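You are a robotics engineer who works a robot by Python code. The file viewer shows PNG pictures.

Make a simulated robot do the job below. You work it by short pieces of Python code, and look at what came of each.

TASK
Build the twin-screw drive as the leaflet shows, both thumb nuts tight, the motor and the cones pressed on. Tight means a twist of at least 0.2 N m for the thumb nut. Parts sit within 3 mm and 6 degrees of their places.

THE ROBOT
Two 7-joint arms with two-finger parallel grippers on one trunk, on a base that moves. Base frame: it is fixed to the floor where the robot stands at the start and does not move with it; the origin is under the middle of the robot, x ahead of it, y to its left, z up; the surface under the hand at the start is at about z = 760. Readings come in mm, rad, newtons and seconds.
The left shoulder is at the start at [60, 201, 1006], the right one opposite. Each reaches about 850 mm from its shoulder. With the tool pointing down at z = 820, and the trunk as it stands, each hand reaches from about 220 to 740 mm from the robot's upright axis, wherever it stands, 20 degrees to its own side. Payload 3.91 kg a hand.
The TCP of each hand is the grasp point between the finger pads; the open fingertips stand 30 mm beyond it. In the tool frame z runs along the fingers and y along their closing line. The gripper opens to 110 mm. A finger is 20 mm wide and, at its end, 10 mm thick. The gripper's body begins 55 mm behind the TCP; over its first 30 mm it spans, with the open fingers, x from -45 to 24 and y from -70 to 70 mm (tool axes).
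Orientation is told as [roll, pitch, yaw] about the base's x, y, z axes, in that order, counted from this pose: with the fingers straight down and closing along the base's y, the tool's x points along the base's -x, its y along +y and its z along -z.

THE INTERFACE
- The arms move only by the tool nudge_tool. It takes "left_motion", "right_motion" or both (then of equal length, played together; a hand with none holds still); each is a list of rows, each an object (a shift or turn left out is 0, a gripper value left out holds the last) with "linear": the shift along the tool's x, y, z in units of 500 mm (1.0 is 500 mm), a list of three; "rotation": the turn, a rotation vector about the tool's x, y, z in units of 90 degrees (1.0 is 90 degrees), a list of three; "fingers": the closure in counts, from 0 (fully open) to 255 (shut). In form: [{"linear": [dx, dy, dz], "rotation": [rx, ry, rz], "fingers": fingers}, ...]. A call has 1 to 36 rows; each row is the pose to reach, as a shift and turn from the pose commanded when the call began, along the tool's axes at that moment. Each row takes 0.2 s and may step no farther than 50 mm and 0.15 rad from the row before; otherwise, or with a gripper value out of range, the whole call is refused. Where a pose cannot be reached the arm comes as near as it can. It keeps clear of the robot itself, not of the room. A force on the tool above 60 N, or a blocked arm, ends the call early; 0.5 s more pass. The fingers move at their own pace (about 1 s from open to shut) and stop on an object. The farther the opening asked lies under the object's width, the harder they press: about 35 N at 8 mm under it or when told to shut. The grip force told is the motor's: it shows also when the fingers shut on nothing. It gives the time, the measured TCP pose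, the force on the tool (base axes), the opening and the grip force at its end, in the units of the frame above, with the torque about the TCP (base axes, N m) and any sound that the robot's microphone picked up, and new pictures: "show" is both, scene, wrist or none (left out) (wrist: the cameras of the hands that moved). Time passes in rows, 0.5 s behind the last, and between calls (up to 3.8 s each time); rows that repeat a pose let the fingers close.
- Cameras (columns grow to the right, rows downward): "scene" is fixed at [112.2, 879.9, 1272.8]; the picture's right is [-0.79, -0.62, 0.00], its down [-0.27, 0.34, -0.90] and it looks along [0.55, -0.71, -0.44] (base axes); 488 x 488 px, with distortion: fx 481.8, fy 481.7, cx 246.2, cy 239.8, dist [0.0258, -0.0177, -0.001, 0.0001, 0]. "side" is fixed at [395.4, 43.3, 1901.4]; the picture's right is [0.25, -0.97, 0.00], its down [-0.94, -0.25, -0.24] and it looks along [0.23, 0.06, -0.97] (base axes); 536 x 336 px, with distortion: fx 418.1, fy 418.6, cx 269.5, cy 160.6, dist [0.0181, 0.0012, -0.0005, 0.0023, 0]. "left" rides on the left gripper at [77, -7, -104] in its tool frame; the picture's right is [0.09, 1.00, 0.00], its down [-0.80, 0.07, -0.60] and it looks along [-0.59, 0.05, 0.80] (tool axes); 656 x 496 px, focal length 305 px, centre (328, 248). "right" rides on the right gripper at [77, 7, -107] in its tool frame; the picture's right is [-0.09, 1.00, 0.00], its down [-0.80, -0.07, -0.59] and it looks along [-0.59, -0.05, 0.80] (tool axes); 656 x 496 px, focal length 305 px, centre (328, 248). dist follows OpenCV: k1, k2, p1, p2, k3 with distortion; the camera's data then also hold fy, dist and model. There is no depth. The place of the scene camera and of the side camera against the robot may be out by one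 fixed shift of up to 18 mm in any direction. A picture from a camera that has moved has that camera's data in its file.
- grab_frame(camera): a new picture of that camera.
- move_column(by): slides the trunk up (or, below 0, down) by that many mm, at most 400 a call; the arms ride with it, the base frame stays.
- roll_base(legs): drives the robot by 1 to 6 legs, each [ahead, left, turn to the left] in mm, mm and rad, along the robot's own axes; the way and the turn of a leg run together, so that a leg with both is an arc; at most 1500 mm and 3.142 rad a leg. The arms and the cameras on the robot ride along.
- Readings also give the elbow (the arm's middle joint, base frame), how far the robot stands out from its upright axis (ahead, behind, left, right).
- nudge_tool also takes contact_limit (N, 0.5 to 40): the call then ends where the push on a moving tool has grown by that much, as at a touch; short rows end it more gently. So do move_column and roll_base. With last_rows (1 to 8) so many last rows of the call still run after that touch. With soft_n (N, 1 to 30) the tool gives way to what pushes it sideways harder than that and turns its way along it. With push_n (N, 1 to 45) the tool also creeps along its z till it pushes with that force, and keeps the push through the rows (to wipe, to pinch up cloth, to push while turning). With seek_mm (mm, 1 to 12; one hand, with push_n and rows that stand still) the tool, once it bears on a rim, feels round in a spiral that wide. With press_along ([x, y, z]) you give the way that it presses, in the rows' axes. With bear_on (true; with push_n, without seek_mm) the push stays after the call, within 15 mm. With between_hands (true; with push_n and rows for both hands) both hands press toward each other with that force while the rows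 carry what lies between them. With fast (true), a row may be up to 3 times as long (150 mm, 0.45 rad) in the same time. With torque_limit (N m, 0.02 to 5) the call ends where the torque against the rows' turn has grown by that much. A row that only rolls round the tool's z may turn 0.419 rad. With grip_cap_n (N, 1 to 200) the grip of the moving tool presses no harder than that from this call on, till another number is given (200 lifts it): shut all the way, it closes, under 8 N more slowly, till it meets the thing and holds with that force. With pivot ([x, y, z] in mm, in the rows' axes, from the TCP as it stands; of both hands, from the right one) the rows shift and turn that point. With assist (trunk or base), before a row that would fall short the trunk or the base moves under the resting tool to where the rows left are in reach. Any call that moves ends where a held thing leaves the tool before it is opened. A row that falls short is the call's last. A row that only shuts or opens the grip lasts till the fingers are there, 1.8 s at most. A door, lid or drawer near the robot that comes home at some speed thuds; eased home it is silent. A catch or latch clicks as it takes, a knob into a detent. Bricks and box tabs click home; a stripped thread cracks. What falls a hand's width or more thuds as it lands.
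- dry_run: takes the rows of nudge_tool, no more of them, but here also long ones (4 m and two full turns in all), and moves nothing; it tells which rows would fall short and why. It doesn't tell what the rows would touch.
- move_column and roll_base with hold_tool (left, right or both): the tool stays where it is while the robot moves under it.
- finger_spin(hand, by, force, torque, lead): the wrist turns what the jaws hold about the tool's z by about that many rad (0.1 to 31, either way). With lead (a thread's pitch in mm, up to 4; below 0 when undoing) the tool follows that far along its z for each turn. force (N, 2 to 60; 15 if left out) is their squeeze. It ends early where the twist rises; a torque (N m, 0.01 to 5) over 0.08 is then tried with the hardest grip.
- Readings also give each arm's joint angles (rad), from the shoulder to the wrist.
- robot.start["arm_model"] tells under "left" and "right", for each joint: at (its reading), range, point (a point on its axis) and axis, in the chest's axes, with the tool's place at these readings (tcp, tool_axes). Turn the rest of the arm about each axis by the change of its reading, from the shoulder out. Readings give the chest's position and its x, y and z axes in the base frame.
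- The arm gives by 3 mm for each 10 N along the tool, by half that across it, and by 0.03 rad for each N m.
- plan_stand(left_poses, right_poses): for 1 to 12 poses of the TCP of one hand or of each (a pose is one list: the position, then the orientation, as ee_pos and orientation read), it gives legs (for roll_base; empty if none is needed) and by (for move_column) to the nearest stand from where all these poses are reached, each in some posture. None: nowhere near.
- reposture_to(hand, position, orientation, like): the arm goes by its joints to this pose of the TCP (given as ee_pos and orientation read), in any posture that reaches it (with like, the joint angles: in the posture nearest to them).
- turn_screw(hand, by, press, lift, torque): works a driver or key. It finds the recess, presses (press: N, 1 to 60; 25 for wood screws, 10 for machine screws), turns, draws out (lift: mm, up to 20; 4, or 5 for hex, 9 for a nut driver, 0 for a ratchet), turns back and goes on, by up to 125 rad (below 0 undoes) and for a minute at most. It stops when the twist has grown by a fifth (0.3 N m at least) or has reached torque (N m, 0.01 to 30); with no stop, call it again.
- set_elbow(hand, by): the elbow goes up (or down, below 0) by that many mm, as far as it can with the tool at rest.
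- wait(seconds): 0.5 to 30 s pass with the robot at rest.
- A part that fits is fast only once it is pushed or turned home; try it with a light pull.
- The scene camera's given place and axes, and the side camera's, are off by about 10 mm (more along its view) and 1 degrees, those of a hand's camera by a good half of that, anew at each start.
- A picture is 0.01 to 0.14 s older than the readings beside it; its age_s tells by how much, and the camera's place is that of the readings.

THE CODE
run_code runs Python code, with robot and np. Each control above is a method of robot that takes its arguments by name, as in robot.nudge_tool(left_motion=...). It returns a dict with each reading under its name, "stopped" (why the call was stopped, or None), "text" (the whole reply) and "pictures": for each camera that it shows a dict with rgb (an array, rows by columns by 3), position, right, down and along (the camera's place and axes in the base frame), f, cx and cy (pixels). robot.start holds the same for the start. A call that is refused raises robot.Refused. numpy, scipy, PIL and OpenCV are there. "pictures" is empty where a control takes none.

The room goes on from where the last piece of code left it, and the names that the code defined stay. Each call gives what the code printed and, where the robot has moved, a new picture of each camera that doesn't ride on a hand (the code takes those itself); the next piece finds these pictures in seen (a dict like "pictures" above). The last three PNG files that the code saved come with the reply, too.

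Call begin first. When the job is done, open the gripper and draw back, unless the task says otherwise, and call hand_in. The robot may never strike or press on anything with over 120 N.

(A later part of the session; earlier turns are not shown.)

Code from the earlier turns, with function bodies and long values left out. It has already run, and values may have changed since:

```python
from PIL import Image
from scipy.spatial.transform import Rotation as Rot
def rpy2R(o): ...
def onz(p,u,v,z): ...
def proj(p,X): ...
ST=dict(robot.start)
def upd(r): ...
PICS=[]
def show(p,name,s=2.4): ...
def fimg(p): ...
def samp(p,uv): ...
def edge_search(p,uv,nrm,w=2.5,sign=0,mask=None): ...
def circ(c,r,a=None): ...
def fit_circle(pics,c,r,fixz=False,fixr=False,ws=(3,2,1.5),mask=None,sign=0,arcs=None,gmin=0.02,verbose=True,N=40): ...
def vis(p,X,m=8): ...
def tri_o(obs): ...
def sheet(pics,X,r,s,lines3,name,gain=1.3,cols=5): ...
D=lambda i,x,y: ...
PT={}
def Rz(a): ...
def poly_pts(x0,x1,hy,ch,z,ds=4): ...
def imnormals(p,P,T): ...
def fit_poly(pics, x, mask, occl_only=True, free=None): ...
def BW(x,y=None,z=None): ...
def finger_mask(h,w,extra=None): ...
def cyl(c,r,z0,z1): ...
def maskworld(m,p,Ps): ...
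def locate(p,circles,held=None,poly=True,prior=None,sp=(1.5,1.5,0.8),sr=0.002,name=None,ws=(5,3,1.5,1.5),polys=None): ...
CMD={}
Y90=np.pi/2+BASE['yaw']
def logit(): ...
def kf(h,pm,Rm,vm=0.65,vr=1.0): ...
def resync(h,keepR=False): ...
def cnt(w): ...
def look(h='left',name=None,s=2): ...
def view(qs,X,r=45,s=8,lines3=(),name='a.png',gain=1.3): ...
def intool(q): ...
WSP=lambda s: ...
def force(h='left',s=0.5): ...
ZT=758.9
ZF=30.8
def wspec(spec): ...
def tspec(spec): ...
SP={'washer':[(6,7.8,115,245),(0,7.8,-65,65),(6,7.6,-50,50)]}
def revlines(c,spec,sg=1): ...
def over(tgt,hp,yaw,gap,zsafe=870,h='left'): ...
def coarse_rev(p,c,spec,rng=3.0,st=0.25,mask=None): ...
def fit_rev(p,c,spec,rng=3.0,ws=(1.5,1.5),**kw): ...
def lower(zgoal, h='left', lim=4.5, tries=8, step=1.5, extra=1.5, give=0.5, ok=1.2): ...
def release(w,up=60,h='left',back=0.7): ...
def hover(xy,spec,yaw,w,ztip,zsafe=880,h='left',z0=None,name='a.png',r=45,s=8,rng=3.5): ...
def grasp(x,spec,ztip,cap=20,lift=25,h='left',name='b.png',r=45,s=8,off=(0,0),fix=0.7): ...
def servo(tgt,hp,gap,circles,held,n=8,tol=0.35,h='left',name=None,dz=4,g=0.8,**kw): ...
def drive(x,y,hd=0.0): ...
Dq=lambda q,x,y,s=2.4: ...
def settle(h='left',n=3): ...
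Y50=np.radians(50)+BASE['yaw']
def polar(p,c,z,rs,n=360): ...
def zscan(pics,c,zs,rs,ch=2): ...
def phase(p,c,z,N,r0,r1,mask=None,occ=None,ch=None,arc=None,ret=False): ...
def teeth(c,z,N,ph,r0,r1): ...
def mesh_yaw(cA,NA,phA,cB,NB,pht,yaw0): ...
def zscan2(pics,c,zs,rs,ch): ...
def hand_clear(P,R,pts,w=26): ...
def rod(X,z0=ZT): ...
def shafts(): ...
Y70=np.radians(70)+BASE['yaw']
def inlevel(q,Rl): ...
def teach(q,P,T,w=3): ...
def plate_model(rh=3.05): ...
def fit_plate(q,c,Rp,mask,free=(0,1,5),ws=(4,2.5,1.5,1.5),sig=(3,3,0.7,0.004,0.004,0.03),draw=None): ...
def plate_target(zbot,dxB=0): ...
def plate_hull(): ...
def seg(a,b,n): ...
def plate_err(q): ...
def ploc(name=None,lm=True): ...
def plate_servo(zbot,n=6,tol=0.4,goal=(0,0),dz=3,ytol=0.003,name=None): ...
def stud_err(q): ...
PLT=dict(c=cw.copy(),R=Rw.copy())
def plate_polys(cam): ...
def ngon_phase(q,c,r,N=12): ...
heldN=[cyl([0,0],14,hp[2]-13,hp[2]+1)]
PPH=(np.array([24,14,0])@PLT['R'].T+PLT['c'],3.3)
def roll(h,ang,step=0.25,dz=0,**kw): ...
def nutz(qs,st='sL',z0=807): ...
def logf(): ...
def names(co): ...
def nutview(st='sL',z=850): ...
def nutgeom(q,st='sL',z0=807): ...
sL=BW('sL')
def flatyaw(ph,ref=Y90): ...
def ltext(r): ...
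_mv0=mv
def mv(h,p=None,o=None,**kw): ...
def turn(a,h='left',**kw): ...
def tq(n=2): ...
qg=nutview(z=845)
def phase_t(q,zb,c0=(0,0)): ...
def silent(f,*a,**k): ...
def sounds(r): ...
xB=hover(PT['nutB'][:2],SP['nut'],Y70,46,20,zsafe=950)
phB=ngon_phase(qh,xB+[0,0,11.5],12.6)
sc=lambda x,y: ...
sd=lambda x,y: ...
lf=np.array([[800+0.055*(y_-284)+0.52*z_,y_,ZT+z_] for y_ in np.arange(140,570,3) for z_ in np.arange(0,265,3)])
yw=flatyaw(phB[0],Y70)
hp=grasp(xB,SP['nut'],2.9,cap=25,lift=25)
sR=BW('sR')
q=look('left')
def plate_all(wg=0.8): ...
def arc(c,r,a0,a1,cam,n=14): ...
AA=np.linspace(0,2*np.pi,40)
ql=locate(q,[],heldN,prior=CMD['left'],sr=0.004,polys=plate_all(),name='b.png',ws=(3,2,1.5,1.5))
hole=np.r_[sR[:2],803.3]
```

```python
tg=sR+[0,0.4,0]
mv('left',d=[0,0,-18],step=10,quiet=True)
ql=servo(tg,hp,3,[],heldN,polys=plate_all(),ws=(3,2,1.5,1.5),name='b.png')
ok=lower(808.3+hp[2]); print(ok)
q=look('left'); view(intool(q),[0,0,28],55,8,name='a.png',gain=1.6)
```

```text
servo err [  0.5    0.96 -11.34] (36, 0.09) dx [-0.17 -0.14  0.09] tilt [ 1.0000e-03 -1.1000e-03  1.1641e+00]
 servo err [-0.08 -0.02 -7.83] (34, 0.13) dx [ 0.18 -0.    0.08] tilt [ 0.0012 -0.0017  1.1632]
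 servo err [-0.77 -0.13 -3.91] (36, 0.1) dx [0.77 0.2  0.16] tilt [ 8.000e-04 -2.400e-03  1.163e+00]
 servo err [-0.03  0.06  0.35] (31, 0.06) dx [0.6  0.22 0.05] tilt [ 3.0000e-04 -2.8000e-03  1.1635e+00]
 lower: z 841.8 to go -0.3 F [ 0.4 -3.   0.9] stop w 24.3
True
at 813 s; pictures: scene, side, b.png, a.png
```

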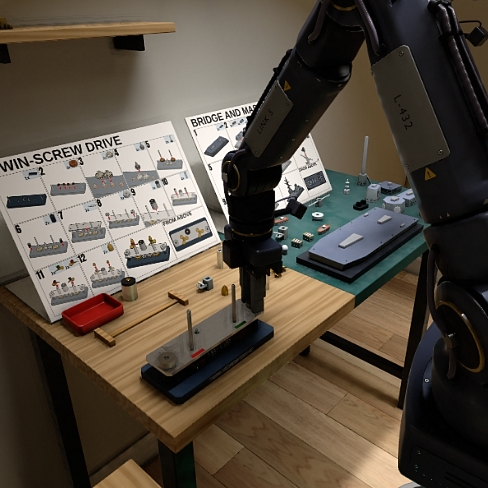

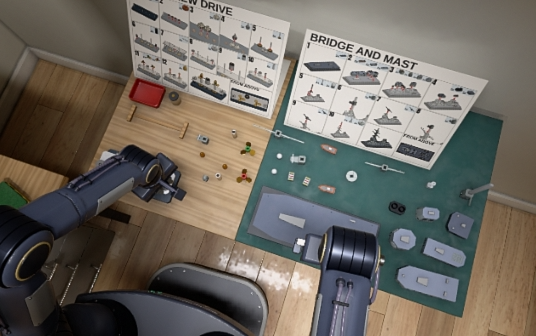

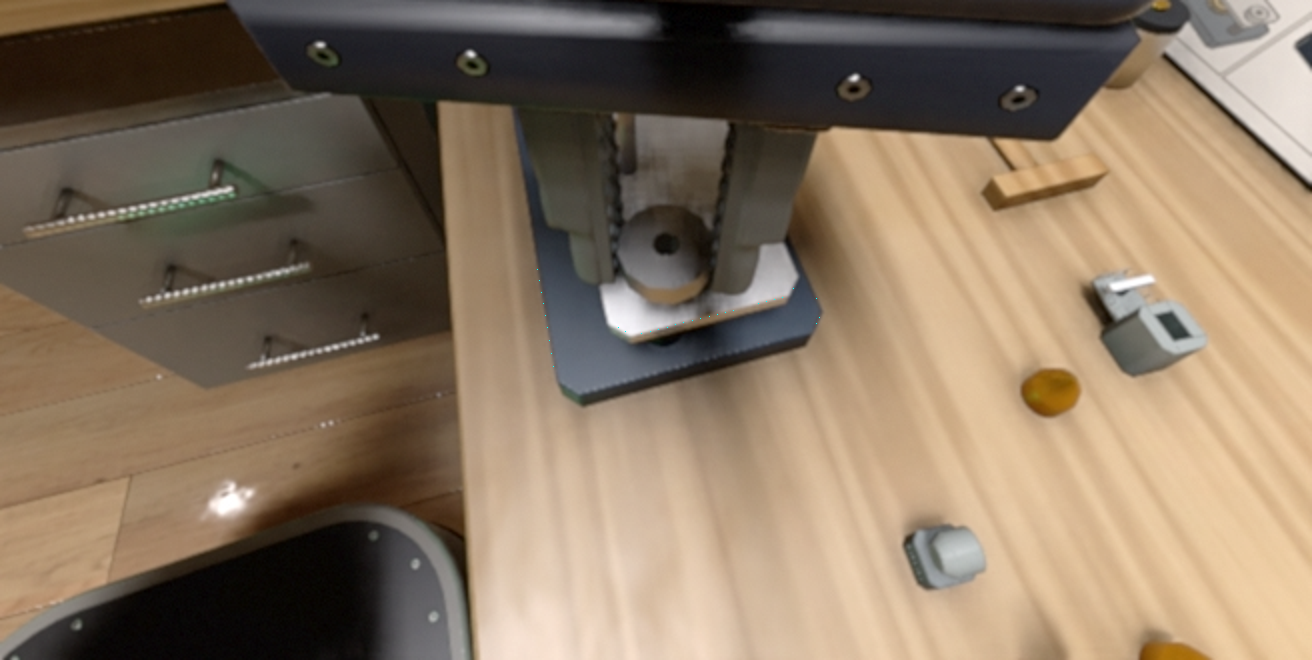

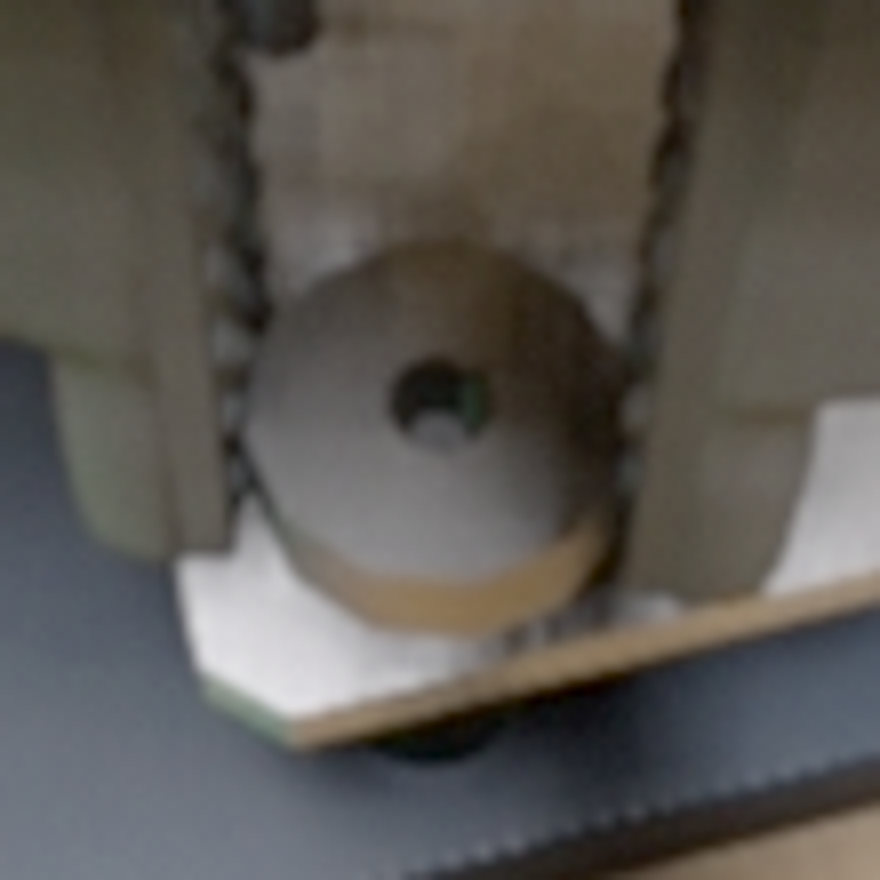

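```python
mv('left',d=[0,-0.5,0],quiet=True); tq(1)
r=roll('left',2.1,0.2,push_n=4,torque_limit=0.15); print(r['stopped'],sounds(r)); F,T=tq(1)
if np.linalg.norm(F[:2])>2: mv('left',d=np.r_[F[:2]*0.13,0],quiet=True,hold=0); tq(1)
mv('left',w=0,grip_cap_n=200,quiet=True)
r=upd(robot.finger_spin(hand='left',by=14,force=30,torque=0.3,lead=1.1)); resync('left'); ltext(r)
mv('left',d=[0,0,4],quiet=True,hold=0)
qi=nutview('sR'); ql,zn,ph=nutgeom(qi,'sR',z0=805)
view([qg,qi][1:],np.r_[sR[:2],812],45,10,gain=1.5)
```

```text
pos [527.1, 366.7, 841.8] yaw 1.163 F [ 1.4 -0.2  1.3] T [-0.01 -0.03  0.03] w 24.3 ff 21.2
None []
 pos [526.9, 364.0, 842.1] yaw -0.937 F [ 2.  -3.3  3.4] T [-0.13 -0.07  0.02] w 24.3 ff 20.9
 pos [526.9, 364.0, 842.1] yaw -0.937 F [ 2.6 -2.9  3.6] T [-0.12 -0.08  0.02] w 24.3 ff 21.2
time_s: 866.9
left_ee_pos: [525.4, 366.0, 840.6]
left_orientation: [0.005, 0.008, -2.383]
left_contact_force: [0.1, 0.4, -0.1]
left_mean force: [0.85, -0.13, -0.4]
left_torque: [0.0, 0.02, 0.01]
left_width: 38.3
left_finger_force: 0.2
left_joint angles: [-0.014, 0.689, 0.302, 1.876, -0.752, 0.84, -1.545]
left_elbow: [363.0, 537.0, 1253.3]
fingers rolled: 13.998
strokes: 6
  rev [527.69 366.69 805.  ] n 76 / 90 med 0.23
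fit (17, 0.27) [ 1.99 -0.11 -0.32] nut bottom z 806.1 phase deg -2.2 0.1
at 876 s; pictures: scene, side, a.png
```

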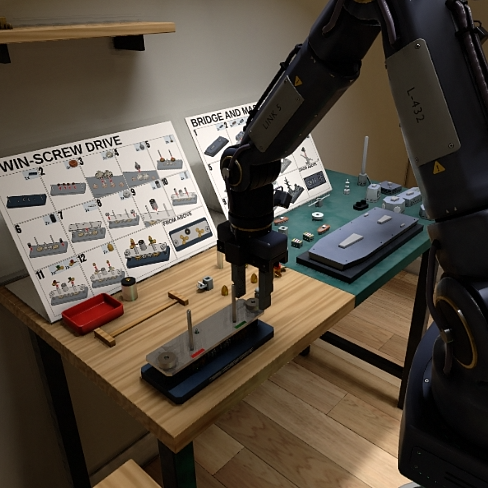

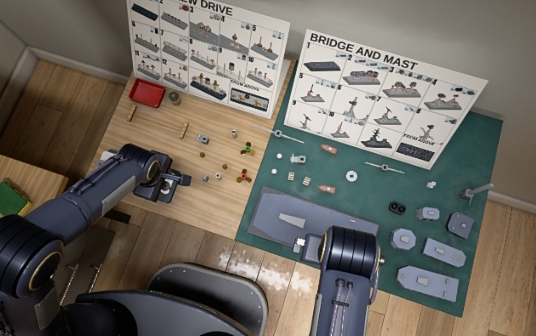

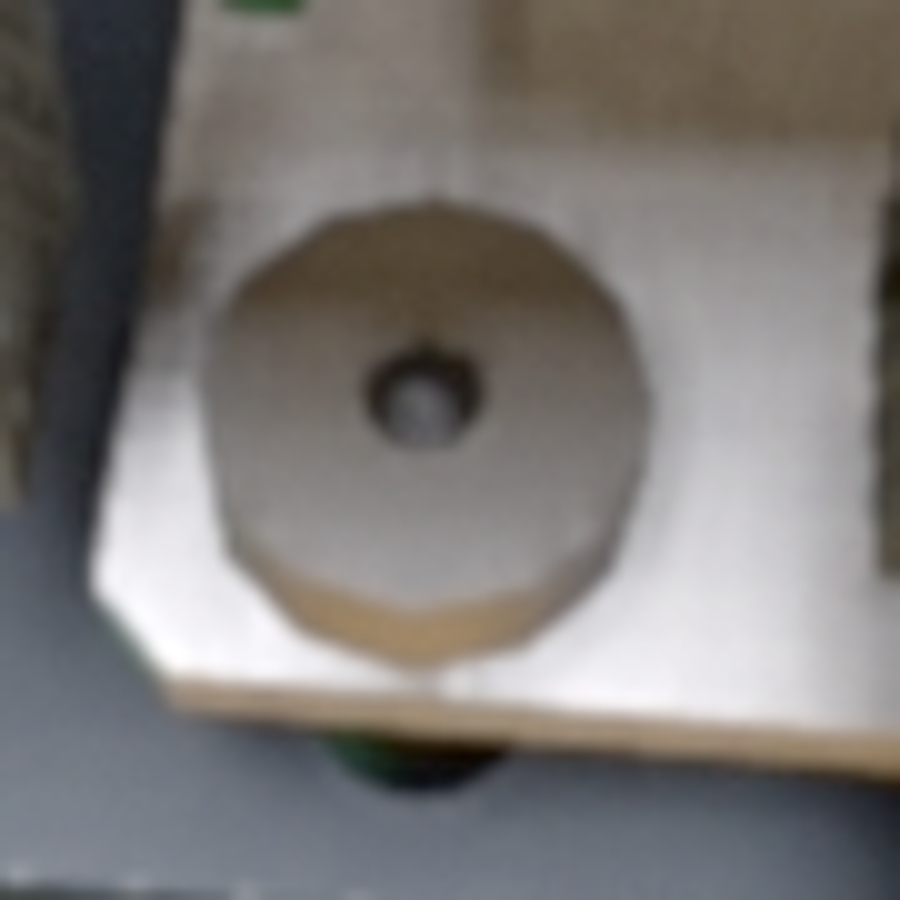

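```python
mv('left',[sR[0]-0.8,sR[1]+0.2,838.5],[0,0,flatyaw(ph)],w=34,step=5,hold=2,contact_limit=5)
r=upd(robot.finger_spin(hand='left',by=14,force=30,torque=0.3,lead=1.0)); resync('left'); ltext(r)
mv('left',d=[0,0,4],quiet=True,hold=0)
qj=nutview('sR'); ql,zn,ph=nutgeom(qj,'sR',z0=804)
view([qi,qj],np.r_[sR[:2],812],45,10,gain=1.5)
```

```text
left pos [525.7, 367.0, 837.7] ori [-0.003, -0.003, 1.27] F [0.1, -0.3, 0.7] T [-0.05, -0.03, -0.02] w 34.1 ff 0.1 stop None
time_s: 914.2
left_ee_pos: [525.4, 365.6, 838.2]
left_orientation: [0.004, -0.002, -2.378]
left_contact_force: [0.5, -0.6, -0.1]
left_mean force: [-0.34, -0.11, -0.33]
left_torque: [0.0, -0.02, 0.01]
left_width: 38.0
left_finger_force: 0.1
left_joint angles: [-0.003, 0.7, 0.305, 1.868, -0.742, 0.841, -1.555]
left_elbow: [365.6, 542.7, 1251.2]
fingers rolled: 9.617
strokes: 5
stopped: the twist at the wrist rose to the torque asked for
  rev [527.63 366.6  804.  ] n 77 / 90 med 0.23
fit (19, 0.29) [ 2.03 -0.11 -0.33] nut bottom z 804.93 phase deg 0.1 0.12
at 923 s; pictures: scene, side, a.png
```

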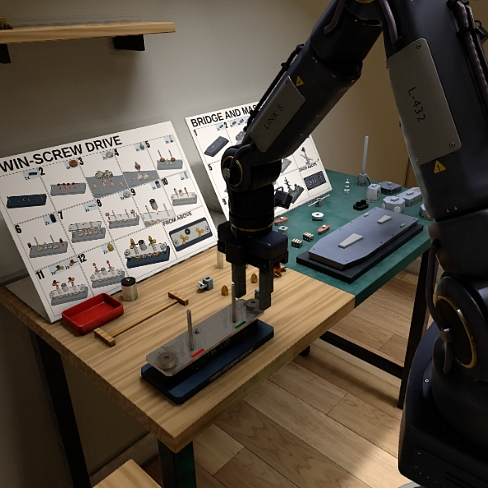

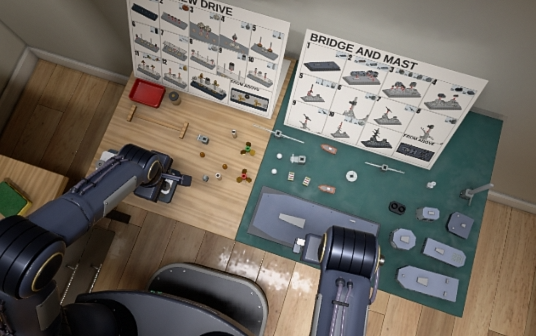

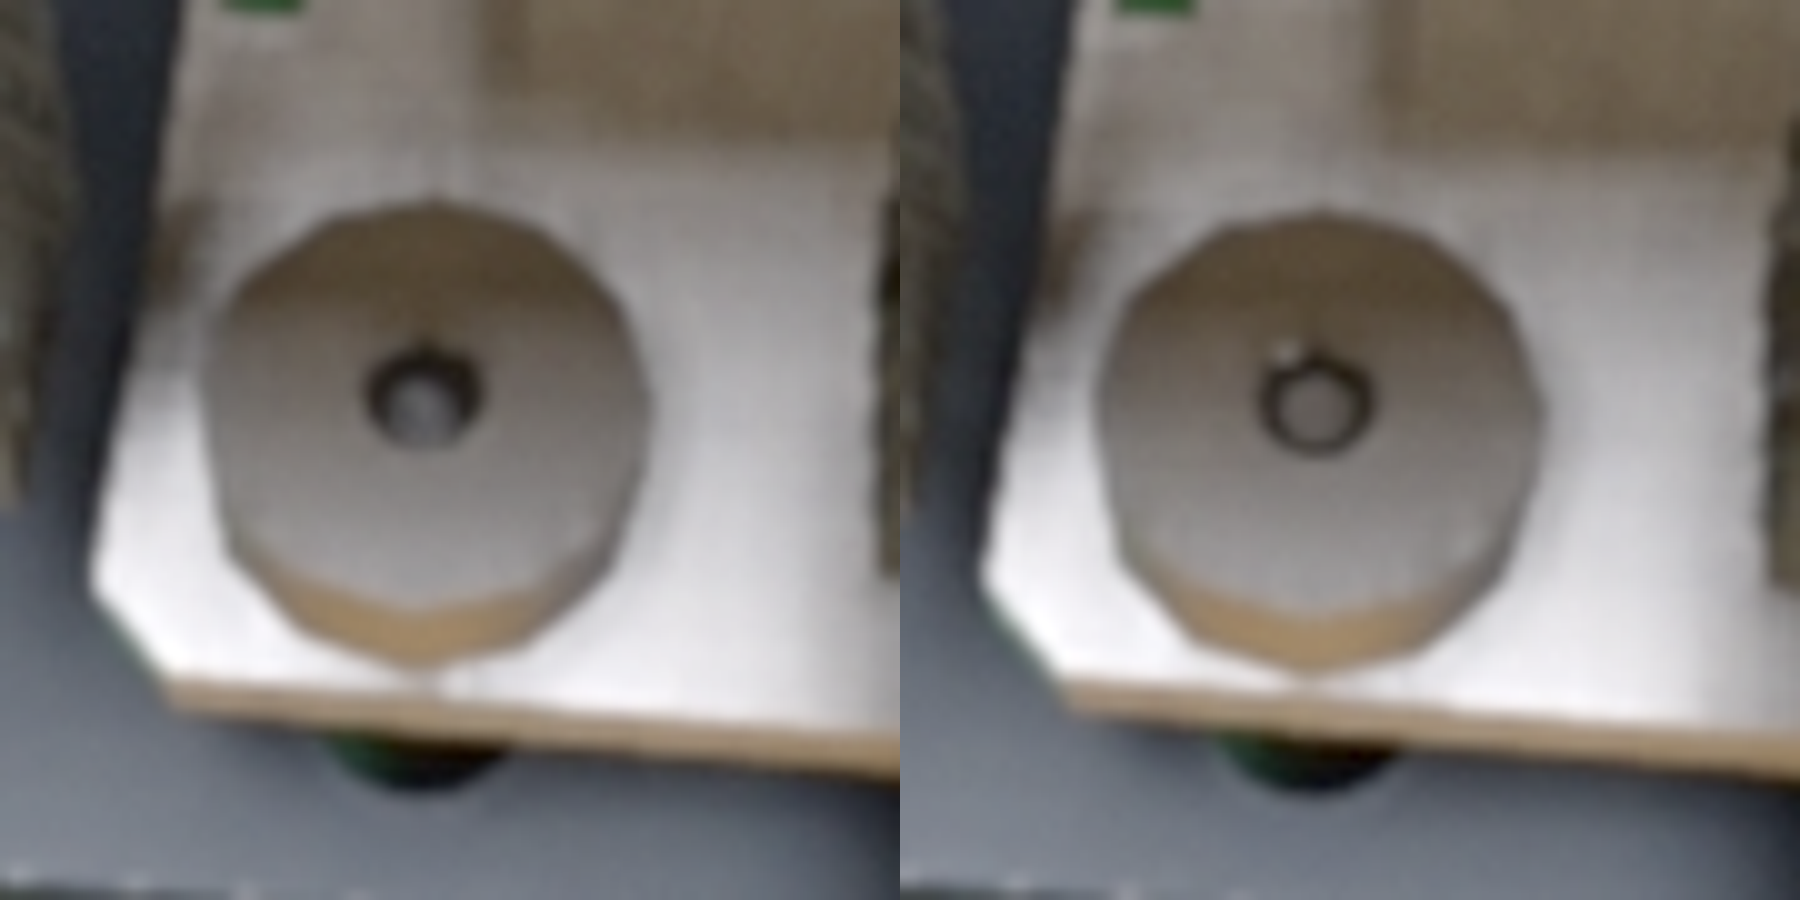

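```python
def torque_test(st,ph,n=4,dxy=(-0.8,0.3)):
    s_=BW(st)
    mv('left',[s_[0]+dxy[0],s_[1]+dxy[1],837.0],[0,0,flatyaw(ph,1.5)],w=34,step=5,hold=2,contact_limit=5,quiet=True)
    mv('left',w=0,hold=3,grip_cap_n=200,quiet=True); F,T=tq(1)
    if np.linalg.norm(F[:2])>2: mv('left',d=np.r_[F[:2]*0.12,0],quiet=True,hold=0); tq(1)
    GS=[look('left')]; print(silent(phase_t,GS[-1],33)[0])
    for i in range(n):
        Rn=CMD['left'][1]@Rot.from_rotvec([0,0,0.05]).as_matrix()
        r=_mv0('left',None,Rn,quiet=True,hold=0,rstep=0.025)
        GS.append(look('left')); print('T',r['left_torque'],'w',r['left_width'],'yaw',r['left_orientation'][2],'phase',silent(phase_t,GS[-1],33)[0],sounds(r))
    Image.fromarray(np.hstack([view(intool(g),[0,0,28],36,5,name=None,gain=1.6) for g in GS[-5:]])).save('b.png')
torque_test('sR',ph)
```

```text
pos [525.5, 364.9, 836.5] yaw 1.31 F [-2.1 -0.5 -0.4] T [ 0.02  0.09 -0.02] w 24.1 ff 34.9
 pos [525.5, 364.9, 836.5] yaw 1.31 F [-3.6 -3.2  0.1] T [-0.04  0.02  0.01] w 24.1 ff 35.1
13.5
T [-0.05, -0.07, 0.26] w 24.4 yaw 1.271 phase 13.0 []
T [-0.04, 0.06, 0.28] w 24.4 yaw 1.222 phase 12.0 []
T [-0.04, -0.03, 0.27] w 24.4 yaw 1.172 phase 12.0 []
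T [0.01, 0.02, 0.33] w 24.4 yaw 1.123 phase 12.5 []
at 929 s; pictures: scene, side, b.png
```

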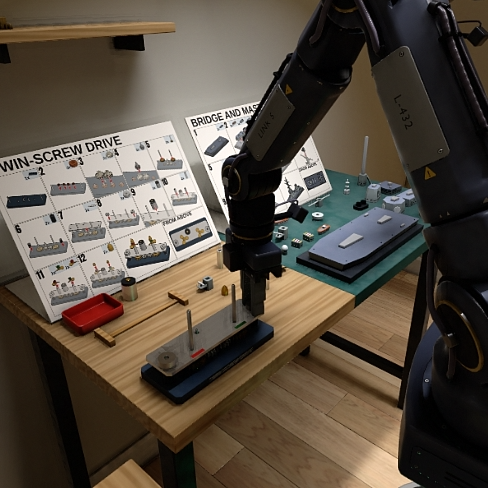

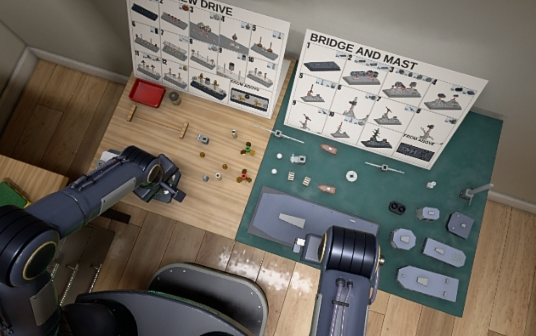

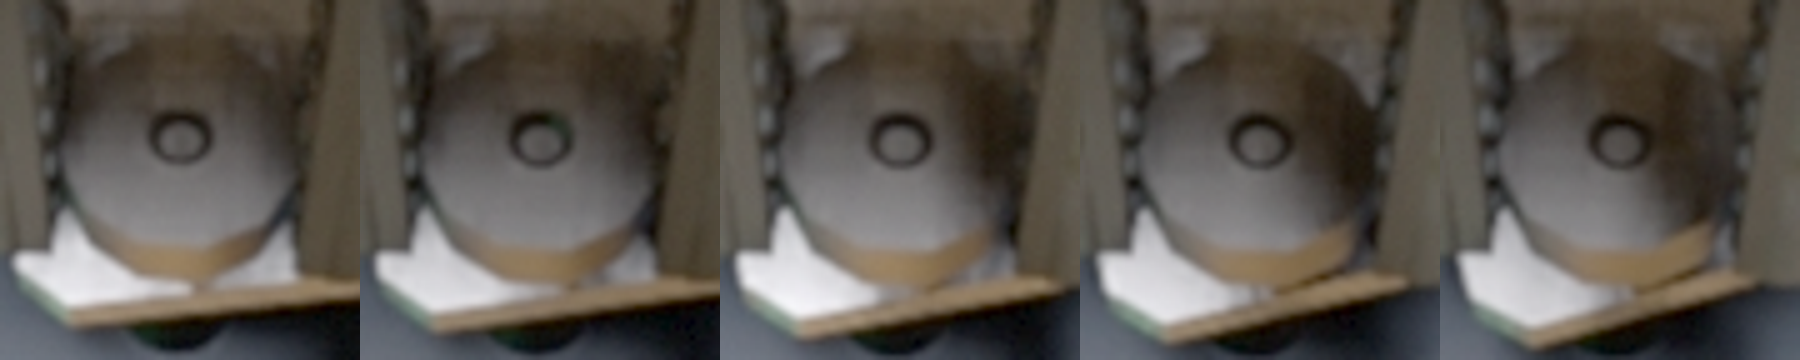

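```python
for i in range(8):
    Rn=CMD['left'][1]@Rot.from_rotvec([0,0,0.05]).as_matrix()
    r=_mv0('left',None,Rn,quiet=True,hold=0,rstep=0.025)
    g=look('left'); pt=silent(phase_t,g,33)[0]; print('T',r['left_torque'],'F',r['left_contact_force'],'w',r['left_width'],'yaw',r['left_orientation'][2],'phase',pt,sounds(r))
    if r['left_torque'][2]>0.39 or r['left_width']>24.7: break
mv('left',w=42,hold=3,quiet=True)
mv('left',d=[0,0,115],step=20,quiet=True,hold=0)
```

```text
T [-0.03, 0.0, 0.31] F [-1.4, -1.8, -0.3] w 24.4 yaw 1.075 phase 12.5 []
T [-0.02, 0.0, 0.31] F [-1.9, -1.3, 0.0] w 24.4 yaw 1.024 phase 12.0 []
T [-0.08, 0.08, 0.29] F [-2.1, -1.3, -0.1] w 24.4 yaw 0.973 phase 13.5 []
T [-0.02, -0.06, 0.33] F [-2.2, -0.8, 0.0] w 24.4 yaw 0.92 phase 11.0 []
T [-0.02, -0.04, 0.32] F [-1.5, -2.1, 0.4] w 24.4 yaw 0.876 phase 11.5 []
T [-0.03, 0.0, 0.33] F [-2.1, -2.1, 0.3] w 24.5 yaw 0.825 phase 9.5 []
T [-0.03, -0.02, 0.35] F [-1.9, -0.9, -0.6] w 24.5 yaw 0.775 phase 3.5 []
T [-0.09, 0.03, 0.28] F [-4.0, -3.0, 1.4] w 24.5 yaw 0.725 phase 10.5 []
at 939 s; pictures: scene, side
```

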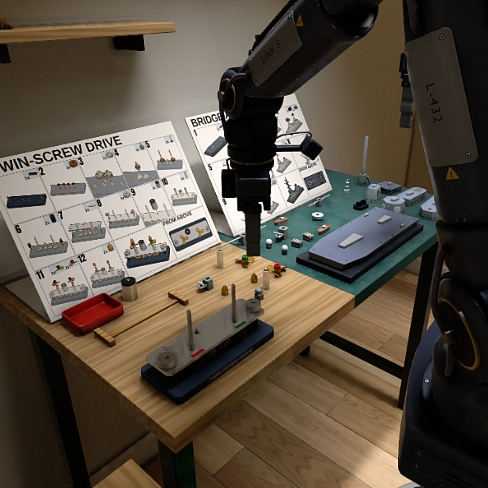

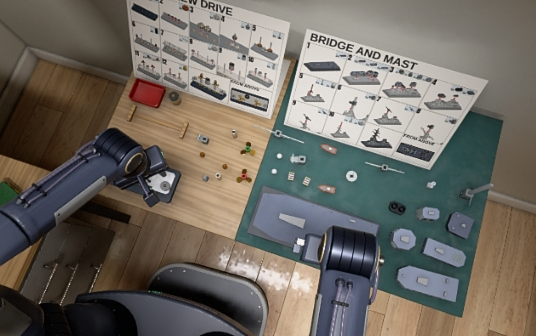

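```python
mv('left',[sL[0],sL[1],950],[0,0,Y90],quiet=True)
qk=nutview('sL'); ql,zn,ph=nutgeom(qk,'sL',z0=804)
view([qk],np.r_[sL[:2],812],45,10,gain=1.5)
torque_test('sL',ph,n=4,dxy=(-0.5,0.3))
mv('left',w=42,hold=3,quiet=True)
mv('left',d=[0,0,115],step=20,quiet=True,hold=0)
```

```text
rev [538.1  550.47 804.  ] n 81 / 90 med 0.49
fit (90, 0.35) [1.68 0.34 0.71] nut bottom z 805.32 phase deg -14.6 0.06
 pos [535.7, 550.7, 836.5] yaw 1.575 F [-2.1  0.1  0.3] T [-0.03  0.09 -0.07] w 24.4 ff 35.0
 pos [535.7, 550.7, 836.5] yaw 1.575 F [-2.8 -0.3  0.2] T [-0.07  0.11 -0.01] w 24.4 ff 35.2
19.0
T [-0.06, 0.08, 0.12] w 24.3 yaw 1.525 phase 17.5 []
T [0.04, 0.16, 0.18] w 24.3 yaw 1.481 phase 13.0 []
T [0.0, 0.04, 0.33] w 24.3 yaw 1.44 phase 12.5 []
T [0.0, 0.06, 0.34] w 24.4 yaw 1.386 phase 9.5 []
at 952 s; pictures: scene, side, a.png, b.png
```

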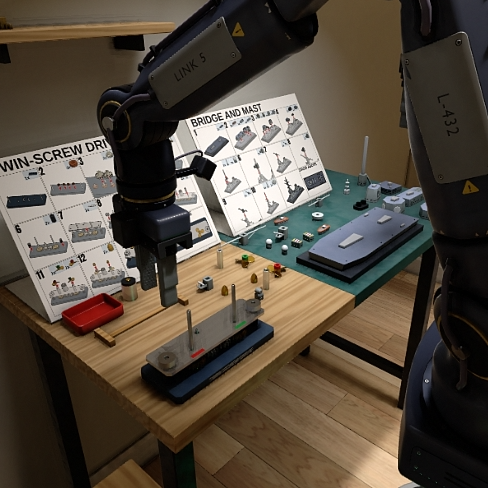

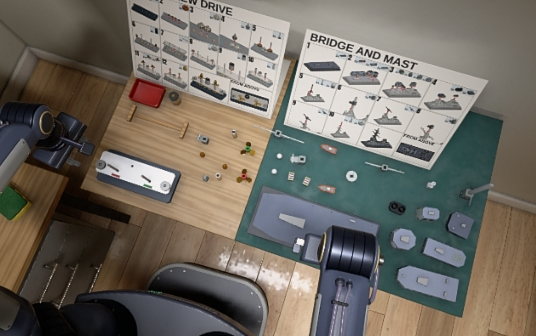

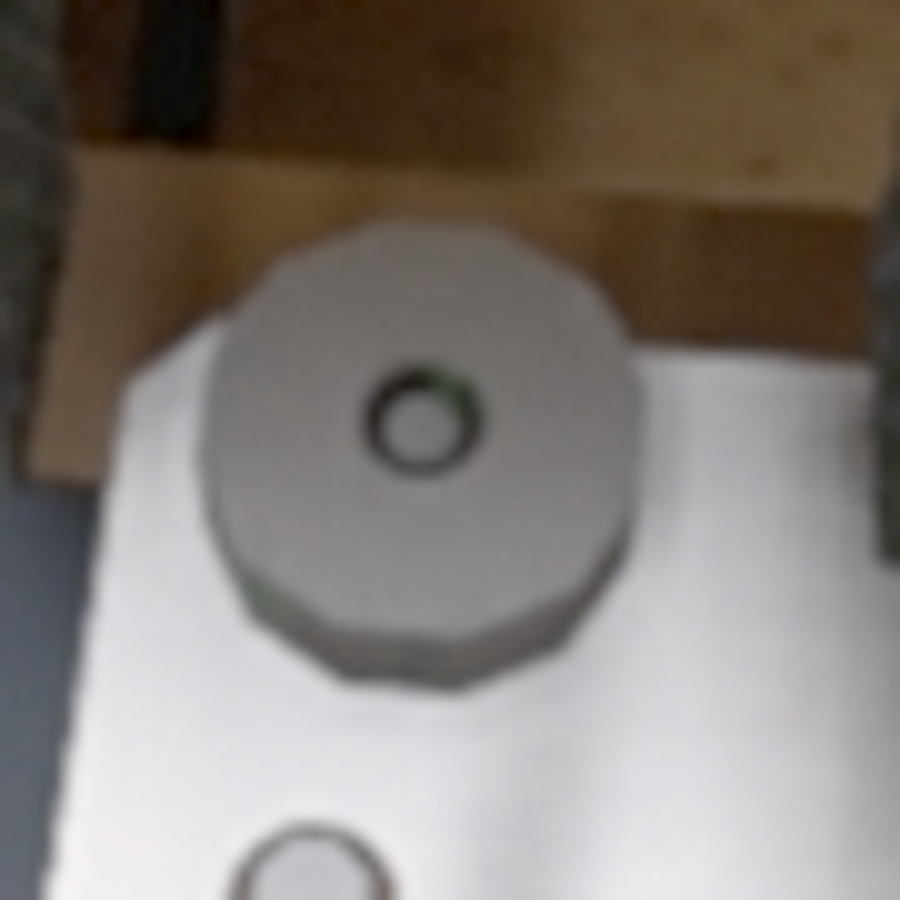

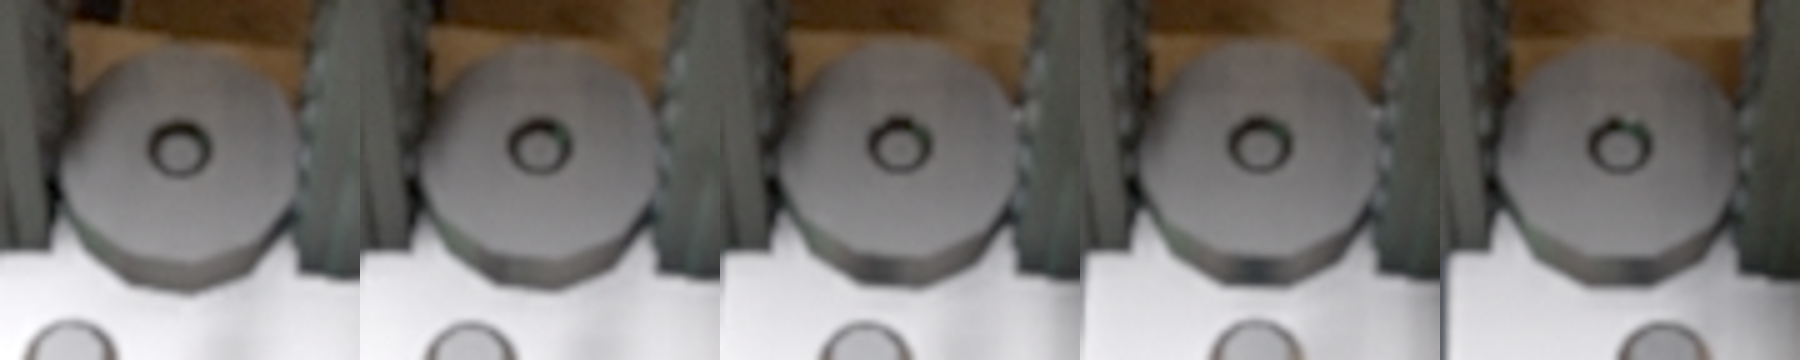

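```python
pp=BW('pp'); print(pp,PPH)
mv('left',[pp[0],pp[1],950],[0,0,Y90],w=50,quiet=True)
QP=[]
for yw_,z_ in [(Y90,875),(Y50,875),(-0.06,875)]:
    mv('left',[pp[0],pp[1],915],None,quiet=True,hold=0) if QP else None
    mv('left',[pp[0],pp[1],915],[0,0,yw_],quiet=True,hold=0)
    mv('left',[pp[0],pp[1],z_],None,step=20,quiet=True,hold=3)
    q=look('left'); ql=locate(q,[],None,prior=CMD['left'],sr=0.004,polys=plate_all(),ws=(3,2,1.5,1.5)); print(ql['fit'],ql['dx'].round(3)); QP.append(ql)
tp=np.r_[pp[:2],809.5]
view(QP,tp,25,12,lines3=[circ(tp,1.5,AA),circ(np.r_[pp[:2],803.3],3.3,AA)],gain=1.2)
show(QP[0],'b.png')
```

```text
[557.10867059 470.5401929  786.4       ] (array([557.31687299, 470.94029166, 803.31264229]), 3.3)
(124, 0.28) [ 1.204 -0.38  -0.105 -0.     0.002 -0.   ]
(129, 0.23) [ 1.457e+00  2.640e-01  8.940e-01 -1.000e-03  4.000e-03  4.000e-03]
(107, 0.16) [ 1.117e+00  9.100e-01  8.210e-01 -0.000e+00 -1.000e-03  2.000e-03]
at 963 s; pictures: scene, side, a.png, b.png
```

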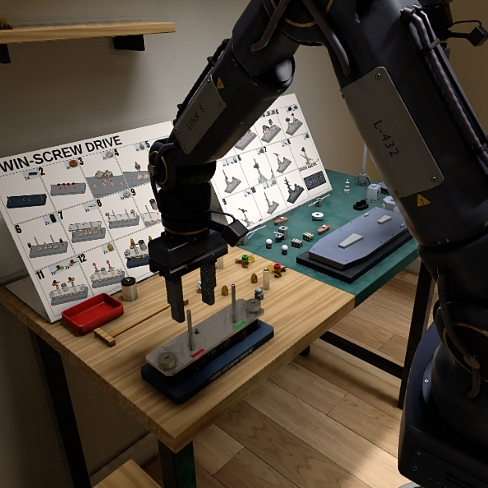

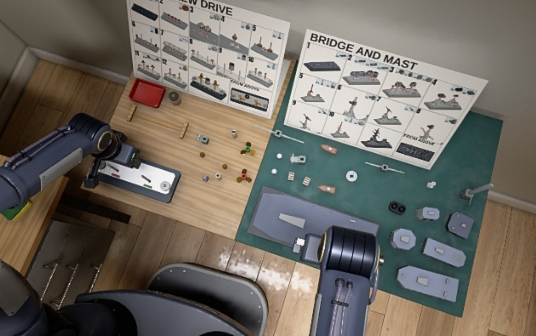

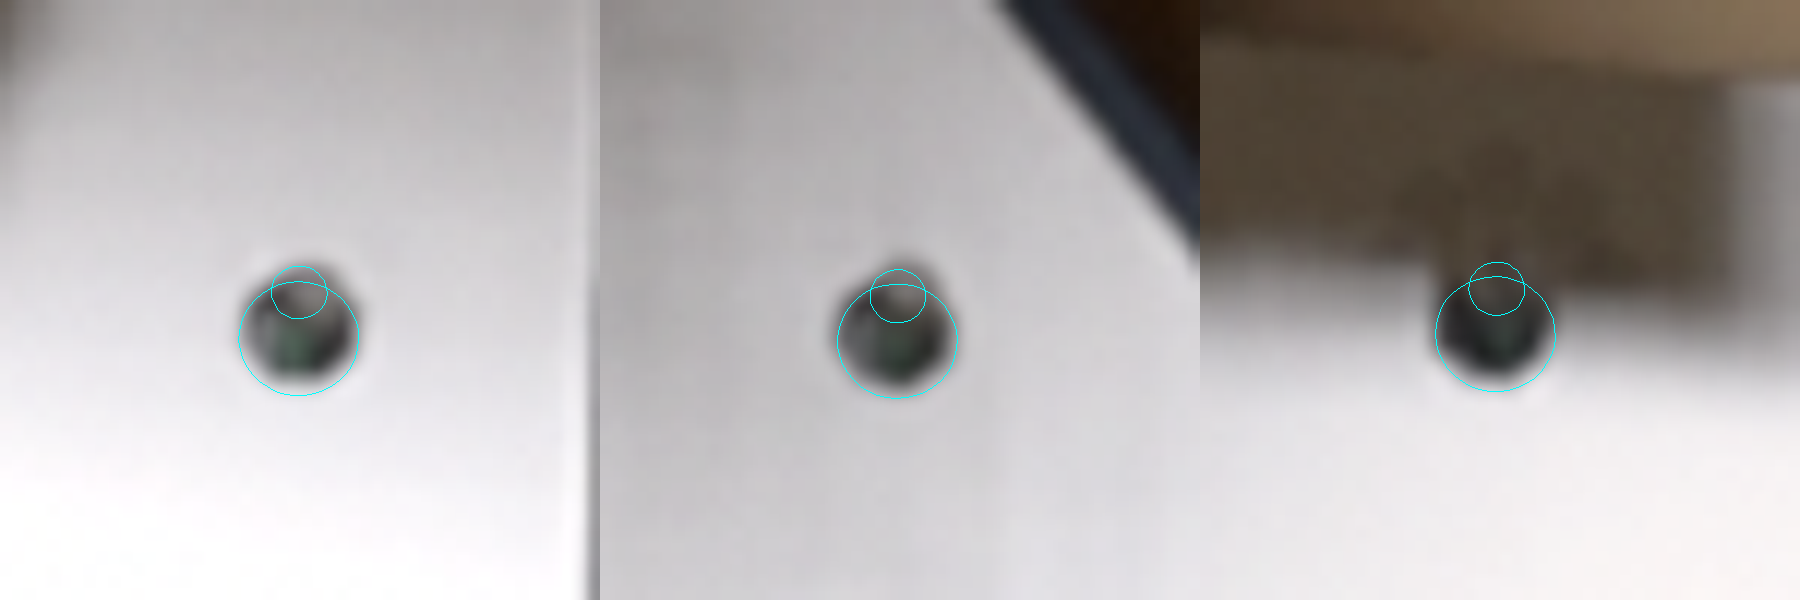

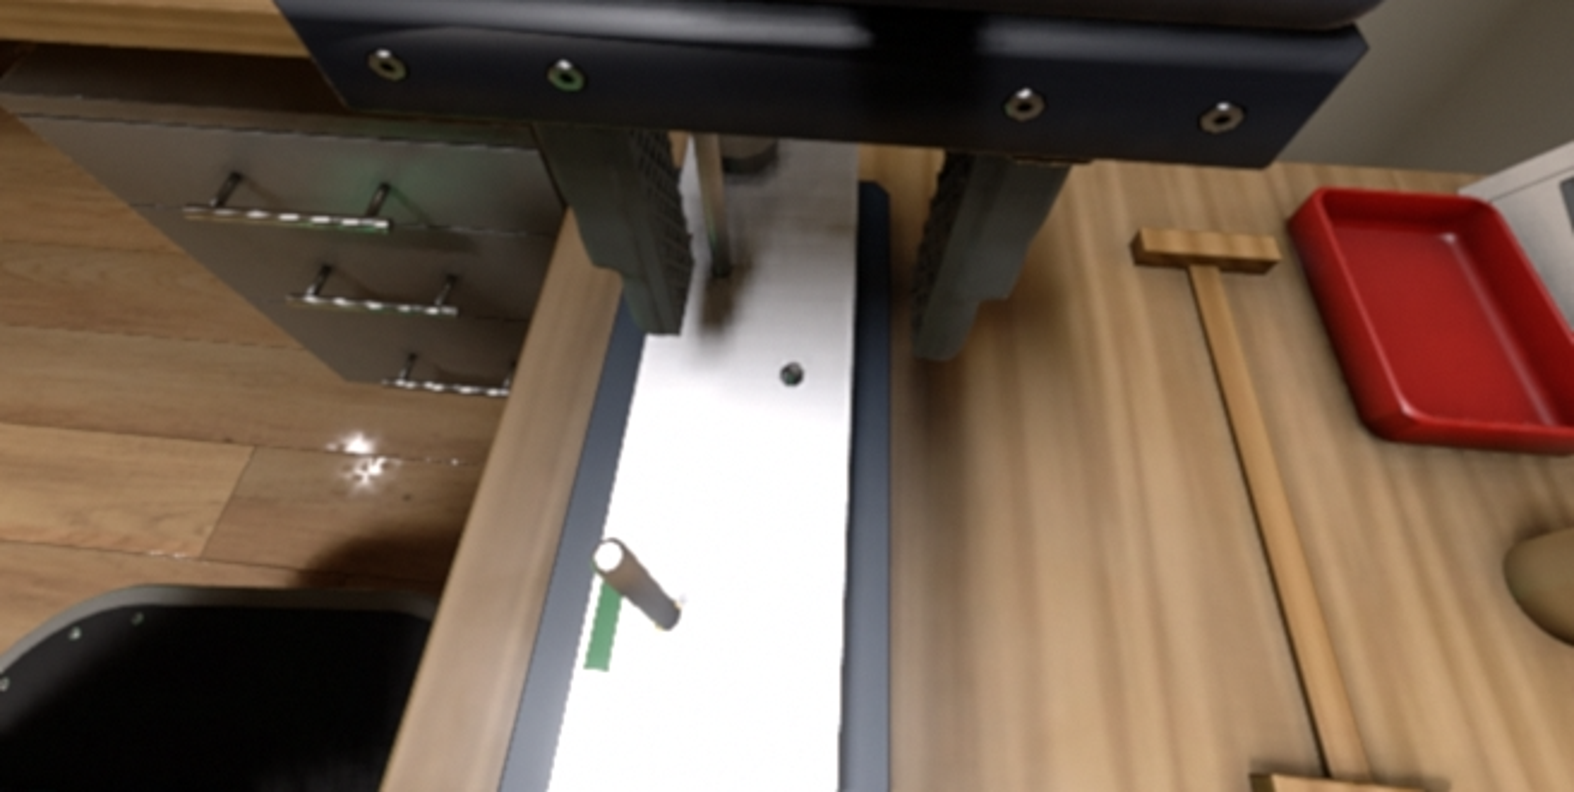

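```python
SP['motor']=[(37.25,13.3,115,245),(37.25,13.3,-60,60),(0.4,13.3,-50,50)]
mv('left',[pp[0],pp[1],950],None,quiet=True,hold=0)
xM=hover(PT['motor'][:2],SP['motor'],-0.05,40,50,zsafe=950,r=55,s=8)
qh=PICS[-1]; show(qh,'b.png')
```

```text
left pos [777.8, 429.2, 838.7] ori [0.0, 0.0, -0.047] F [-0.3, 0.0, 0.2] T [0.0, 0.0, 0.03] w 40.4 ff 0.0 stop None
  rev [776.87 428.3  758.9 ] n 60 / 90 med 0.37
at 968 s; pictures: scene, side, a.png, b.png
```

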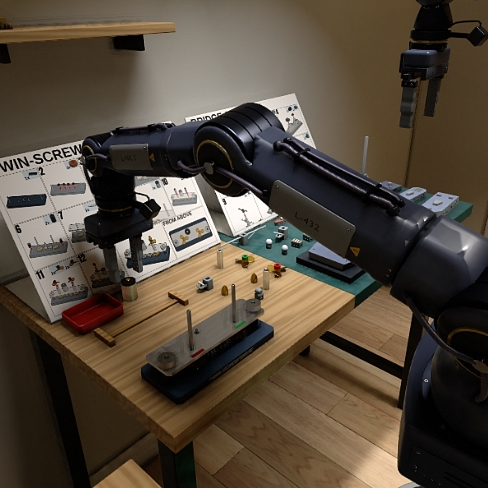

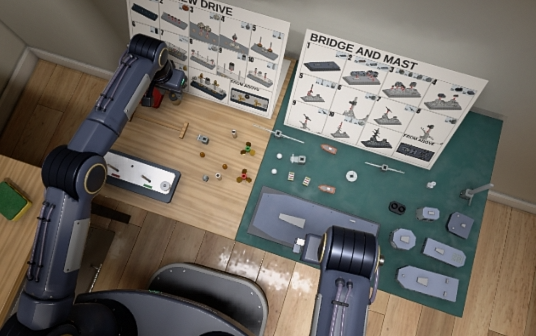

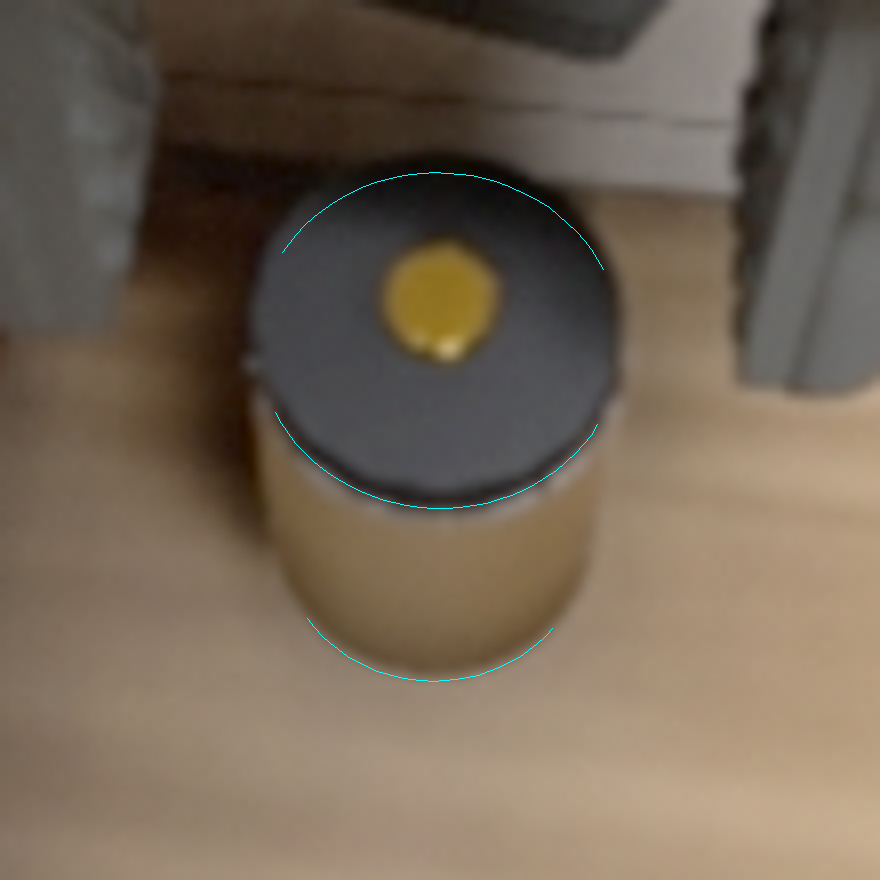

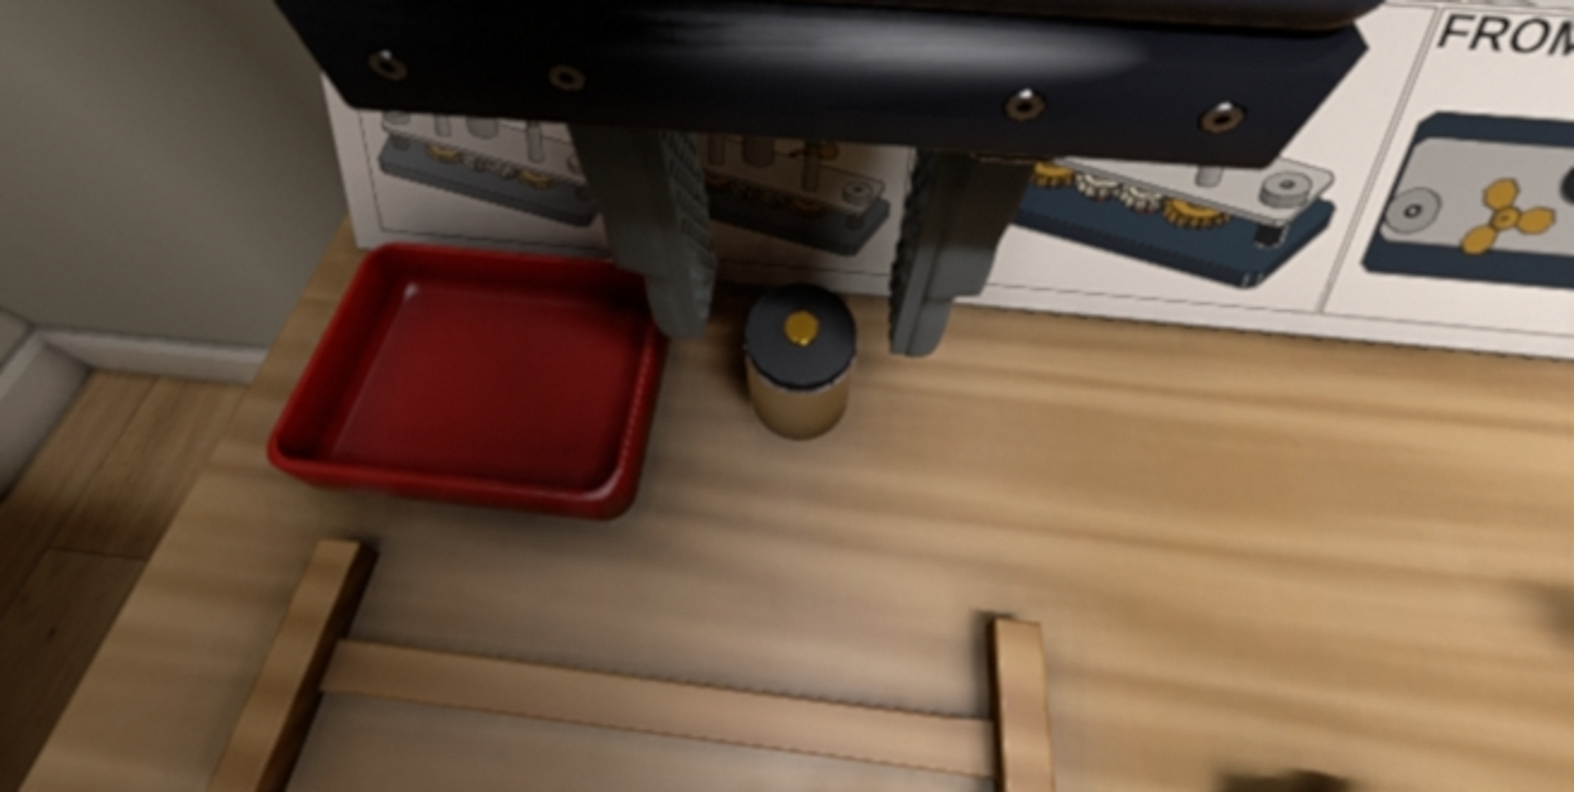

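```python
def Z(q,X,r,s,x_,y_):
    # pixel of a point picked in a 'view' picture
    u=proj(q,X)[0]; n=2*r*s
    return (q, round(u[0])-r+((n-1-x_)+.5)/s-.5, round(u[1])-r+((n-1-y_)+.5)/s-.5)
Xc=xM+[0,0,37.25/2]
for h_ in (36,37.25,38.5,40):
    pts=[onz(*Z(qh,Xc,55,8,*p_),ZT+h_)[:2] for p_ in [(437,152),(440,490),(250,318),(621,330)]]
    print(h_,np.round(pts,1).tolist(),'c',((pts[0]+pts[1])/2).round(2),((pts[2]+pts[3])/2).round(2),'r',np.linalg.norm(pts[0]-pts[1])/2,np.linalg.norm(pts[2]-pts[3])/2)
pts=[onz(*Z(qh,Xc,55,8,*p_),ZT)[:2] for p_ in [(433,678),(274,545),(594,555)]]; print(np.round(pts,1))
```

```text
36 [[792.7, 428.9], [765.4, 427.8], [778.1, 442.2], [778.2, 414.9]] c [779.03 428.35] [778.16 428.57] r 13.640101576529196 13.666726994280065
37.25 [[791.9, 428.9], [764.9, 427.8], [777.5, 442.1], [777.6, 415.0]] c [778.41 428.35] [777.55 428.57] r 13.536539736756838 13.562963002256016
38.5 [[791.2, 428.9], [764.4, 427.8], [776.9, 442.0], [777.0, 415.1]] c [777.8  428.35] [776.95 428.56] r 13.43297789698443 13.459199010231965
40 [[790.4, 428.9], [763.8, 427.8], [776.1, 441.9], [776.3, 415.2]] c [777.06 428.35] [776.22 428.56] r 13.30870368925765 13.334682219803117
[[763.9 427.8]
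 [774.6 441.7]
 [774.9 414.6]]
at 968 s; pictures: none, as the robot has not moved
```

```python
SP['motor']=[(38.5,13.4,115,245),(38.5,13.4,-60,60),(0.2,13.9,-50,50)]
xM=np.array([777.8,428.4,ZT])
mv('left',w=38,quiet=True)
hp=grasp(xM,SP['motor'],19,cap=200,lift=25,r=55); print(hp,ST['left_width']); print(force('left'))
```

```text
left pos [777.3, 428.6, 809.0] ori [-0.006, -0.001, -0.048] F [-0.6, -0.2, 0.1] T [0.0, 0.02, -0.01] w 37.8 ff 0.1 stop None
  rev [ 0.15 -0.77 50.  ] n 84 / 90 med 0.17
  rev [5.800e-01 1.000e-02 5.014e+01] n 85 / 90 med 0.15
left pos [778.1, 428.2, 810.3] ori [-0.004, -0.001, -0.048] F [0.7, -0.4, -0.6] T [0.01, -0.02, 0.0] w 26.3 ff 35.3 stop None
  rev [4.200e-01 1.000e-02 5.021e+01] n 85 / 90 med 0.14
left pos [777.3, 427.4, 833.5] ori [-0.006, -0.001, -0.048] F [0.6, 0.2, -0.4] T [0.0, 0.02, 0.01] w 26.3 ff 35.0 stop None
  rev [ 0.5   0.09 50.21] n 84 / 90 med 0.15
[4.56732586e-01 4.76141281e-02 5.02093708e+01] 26.3
(array([-0.3, -0.1, -0.4]), array([ 0.  , -0.01,  0.01]))
at 975 s; pictures: scene, side, b.png
```

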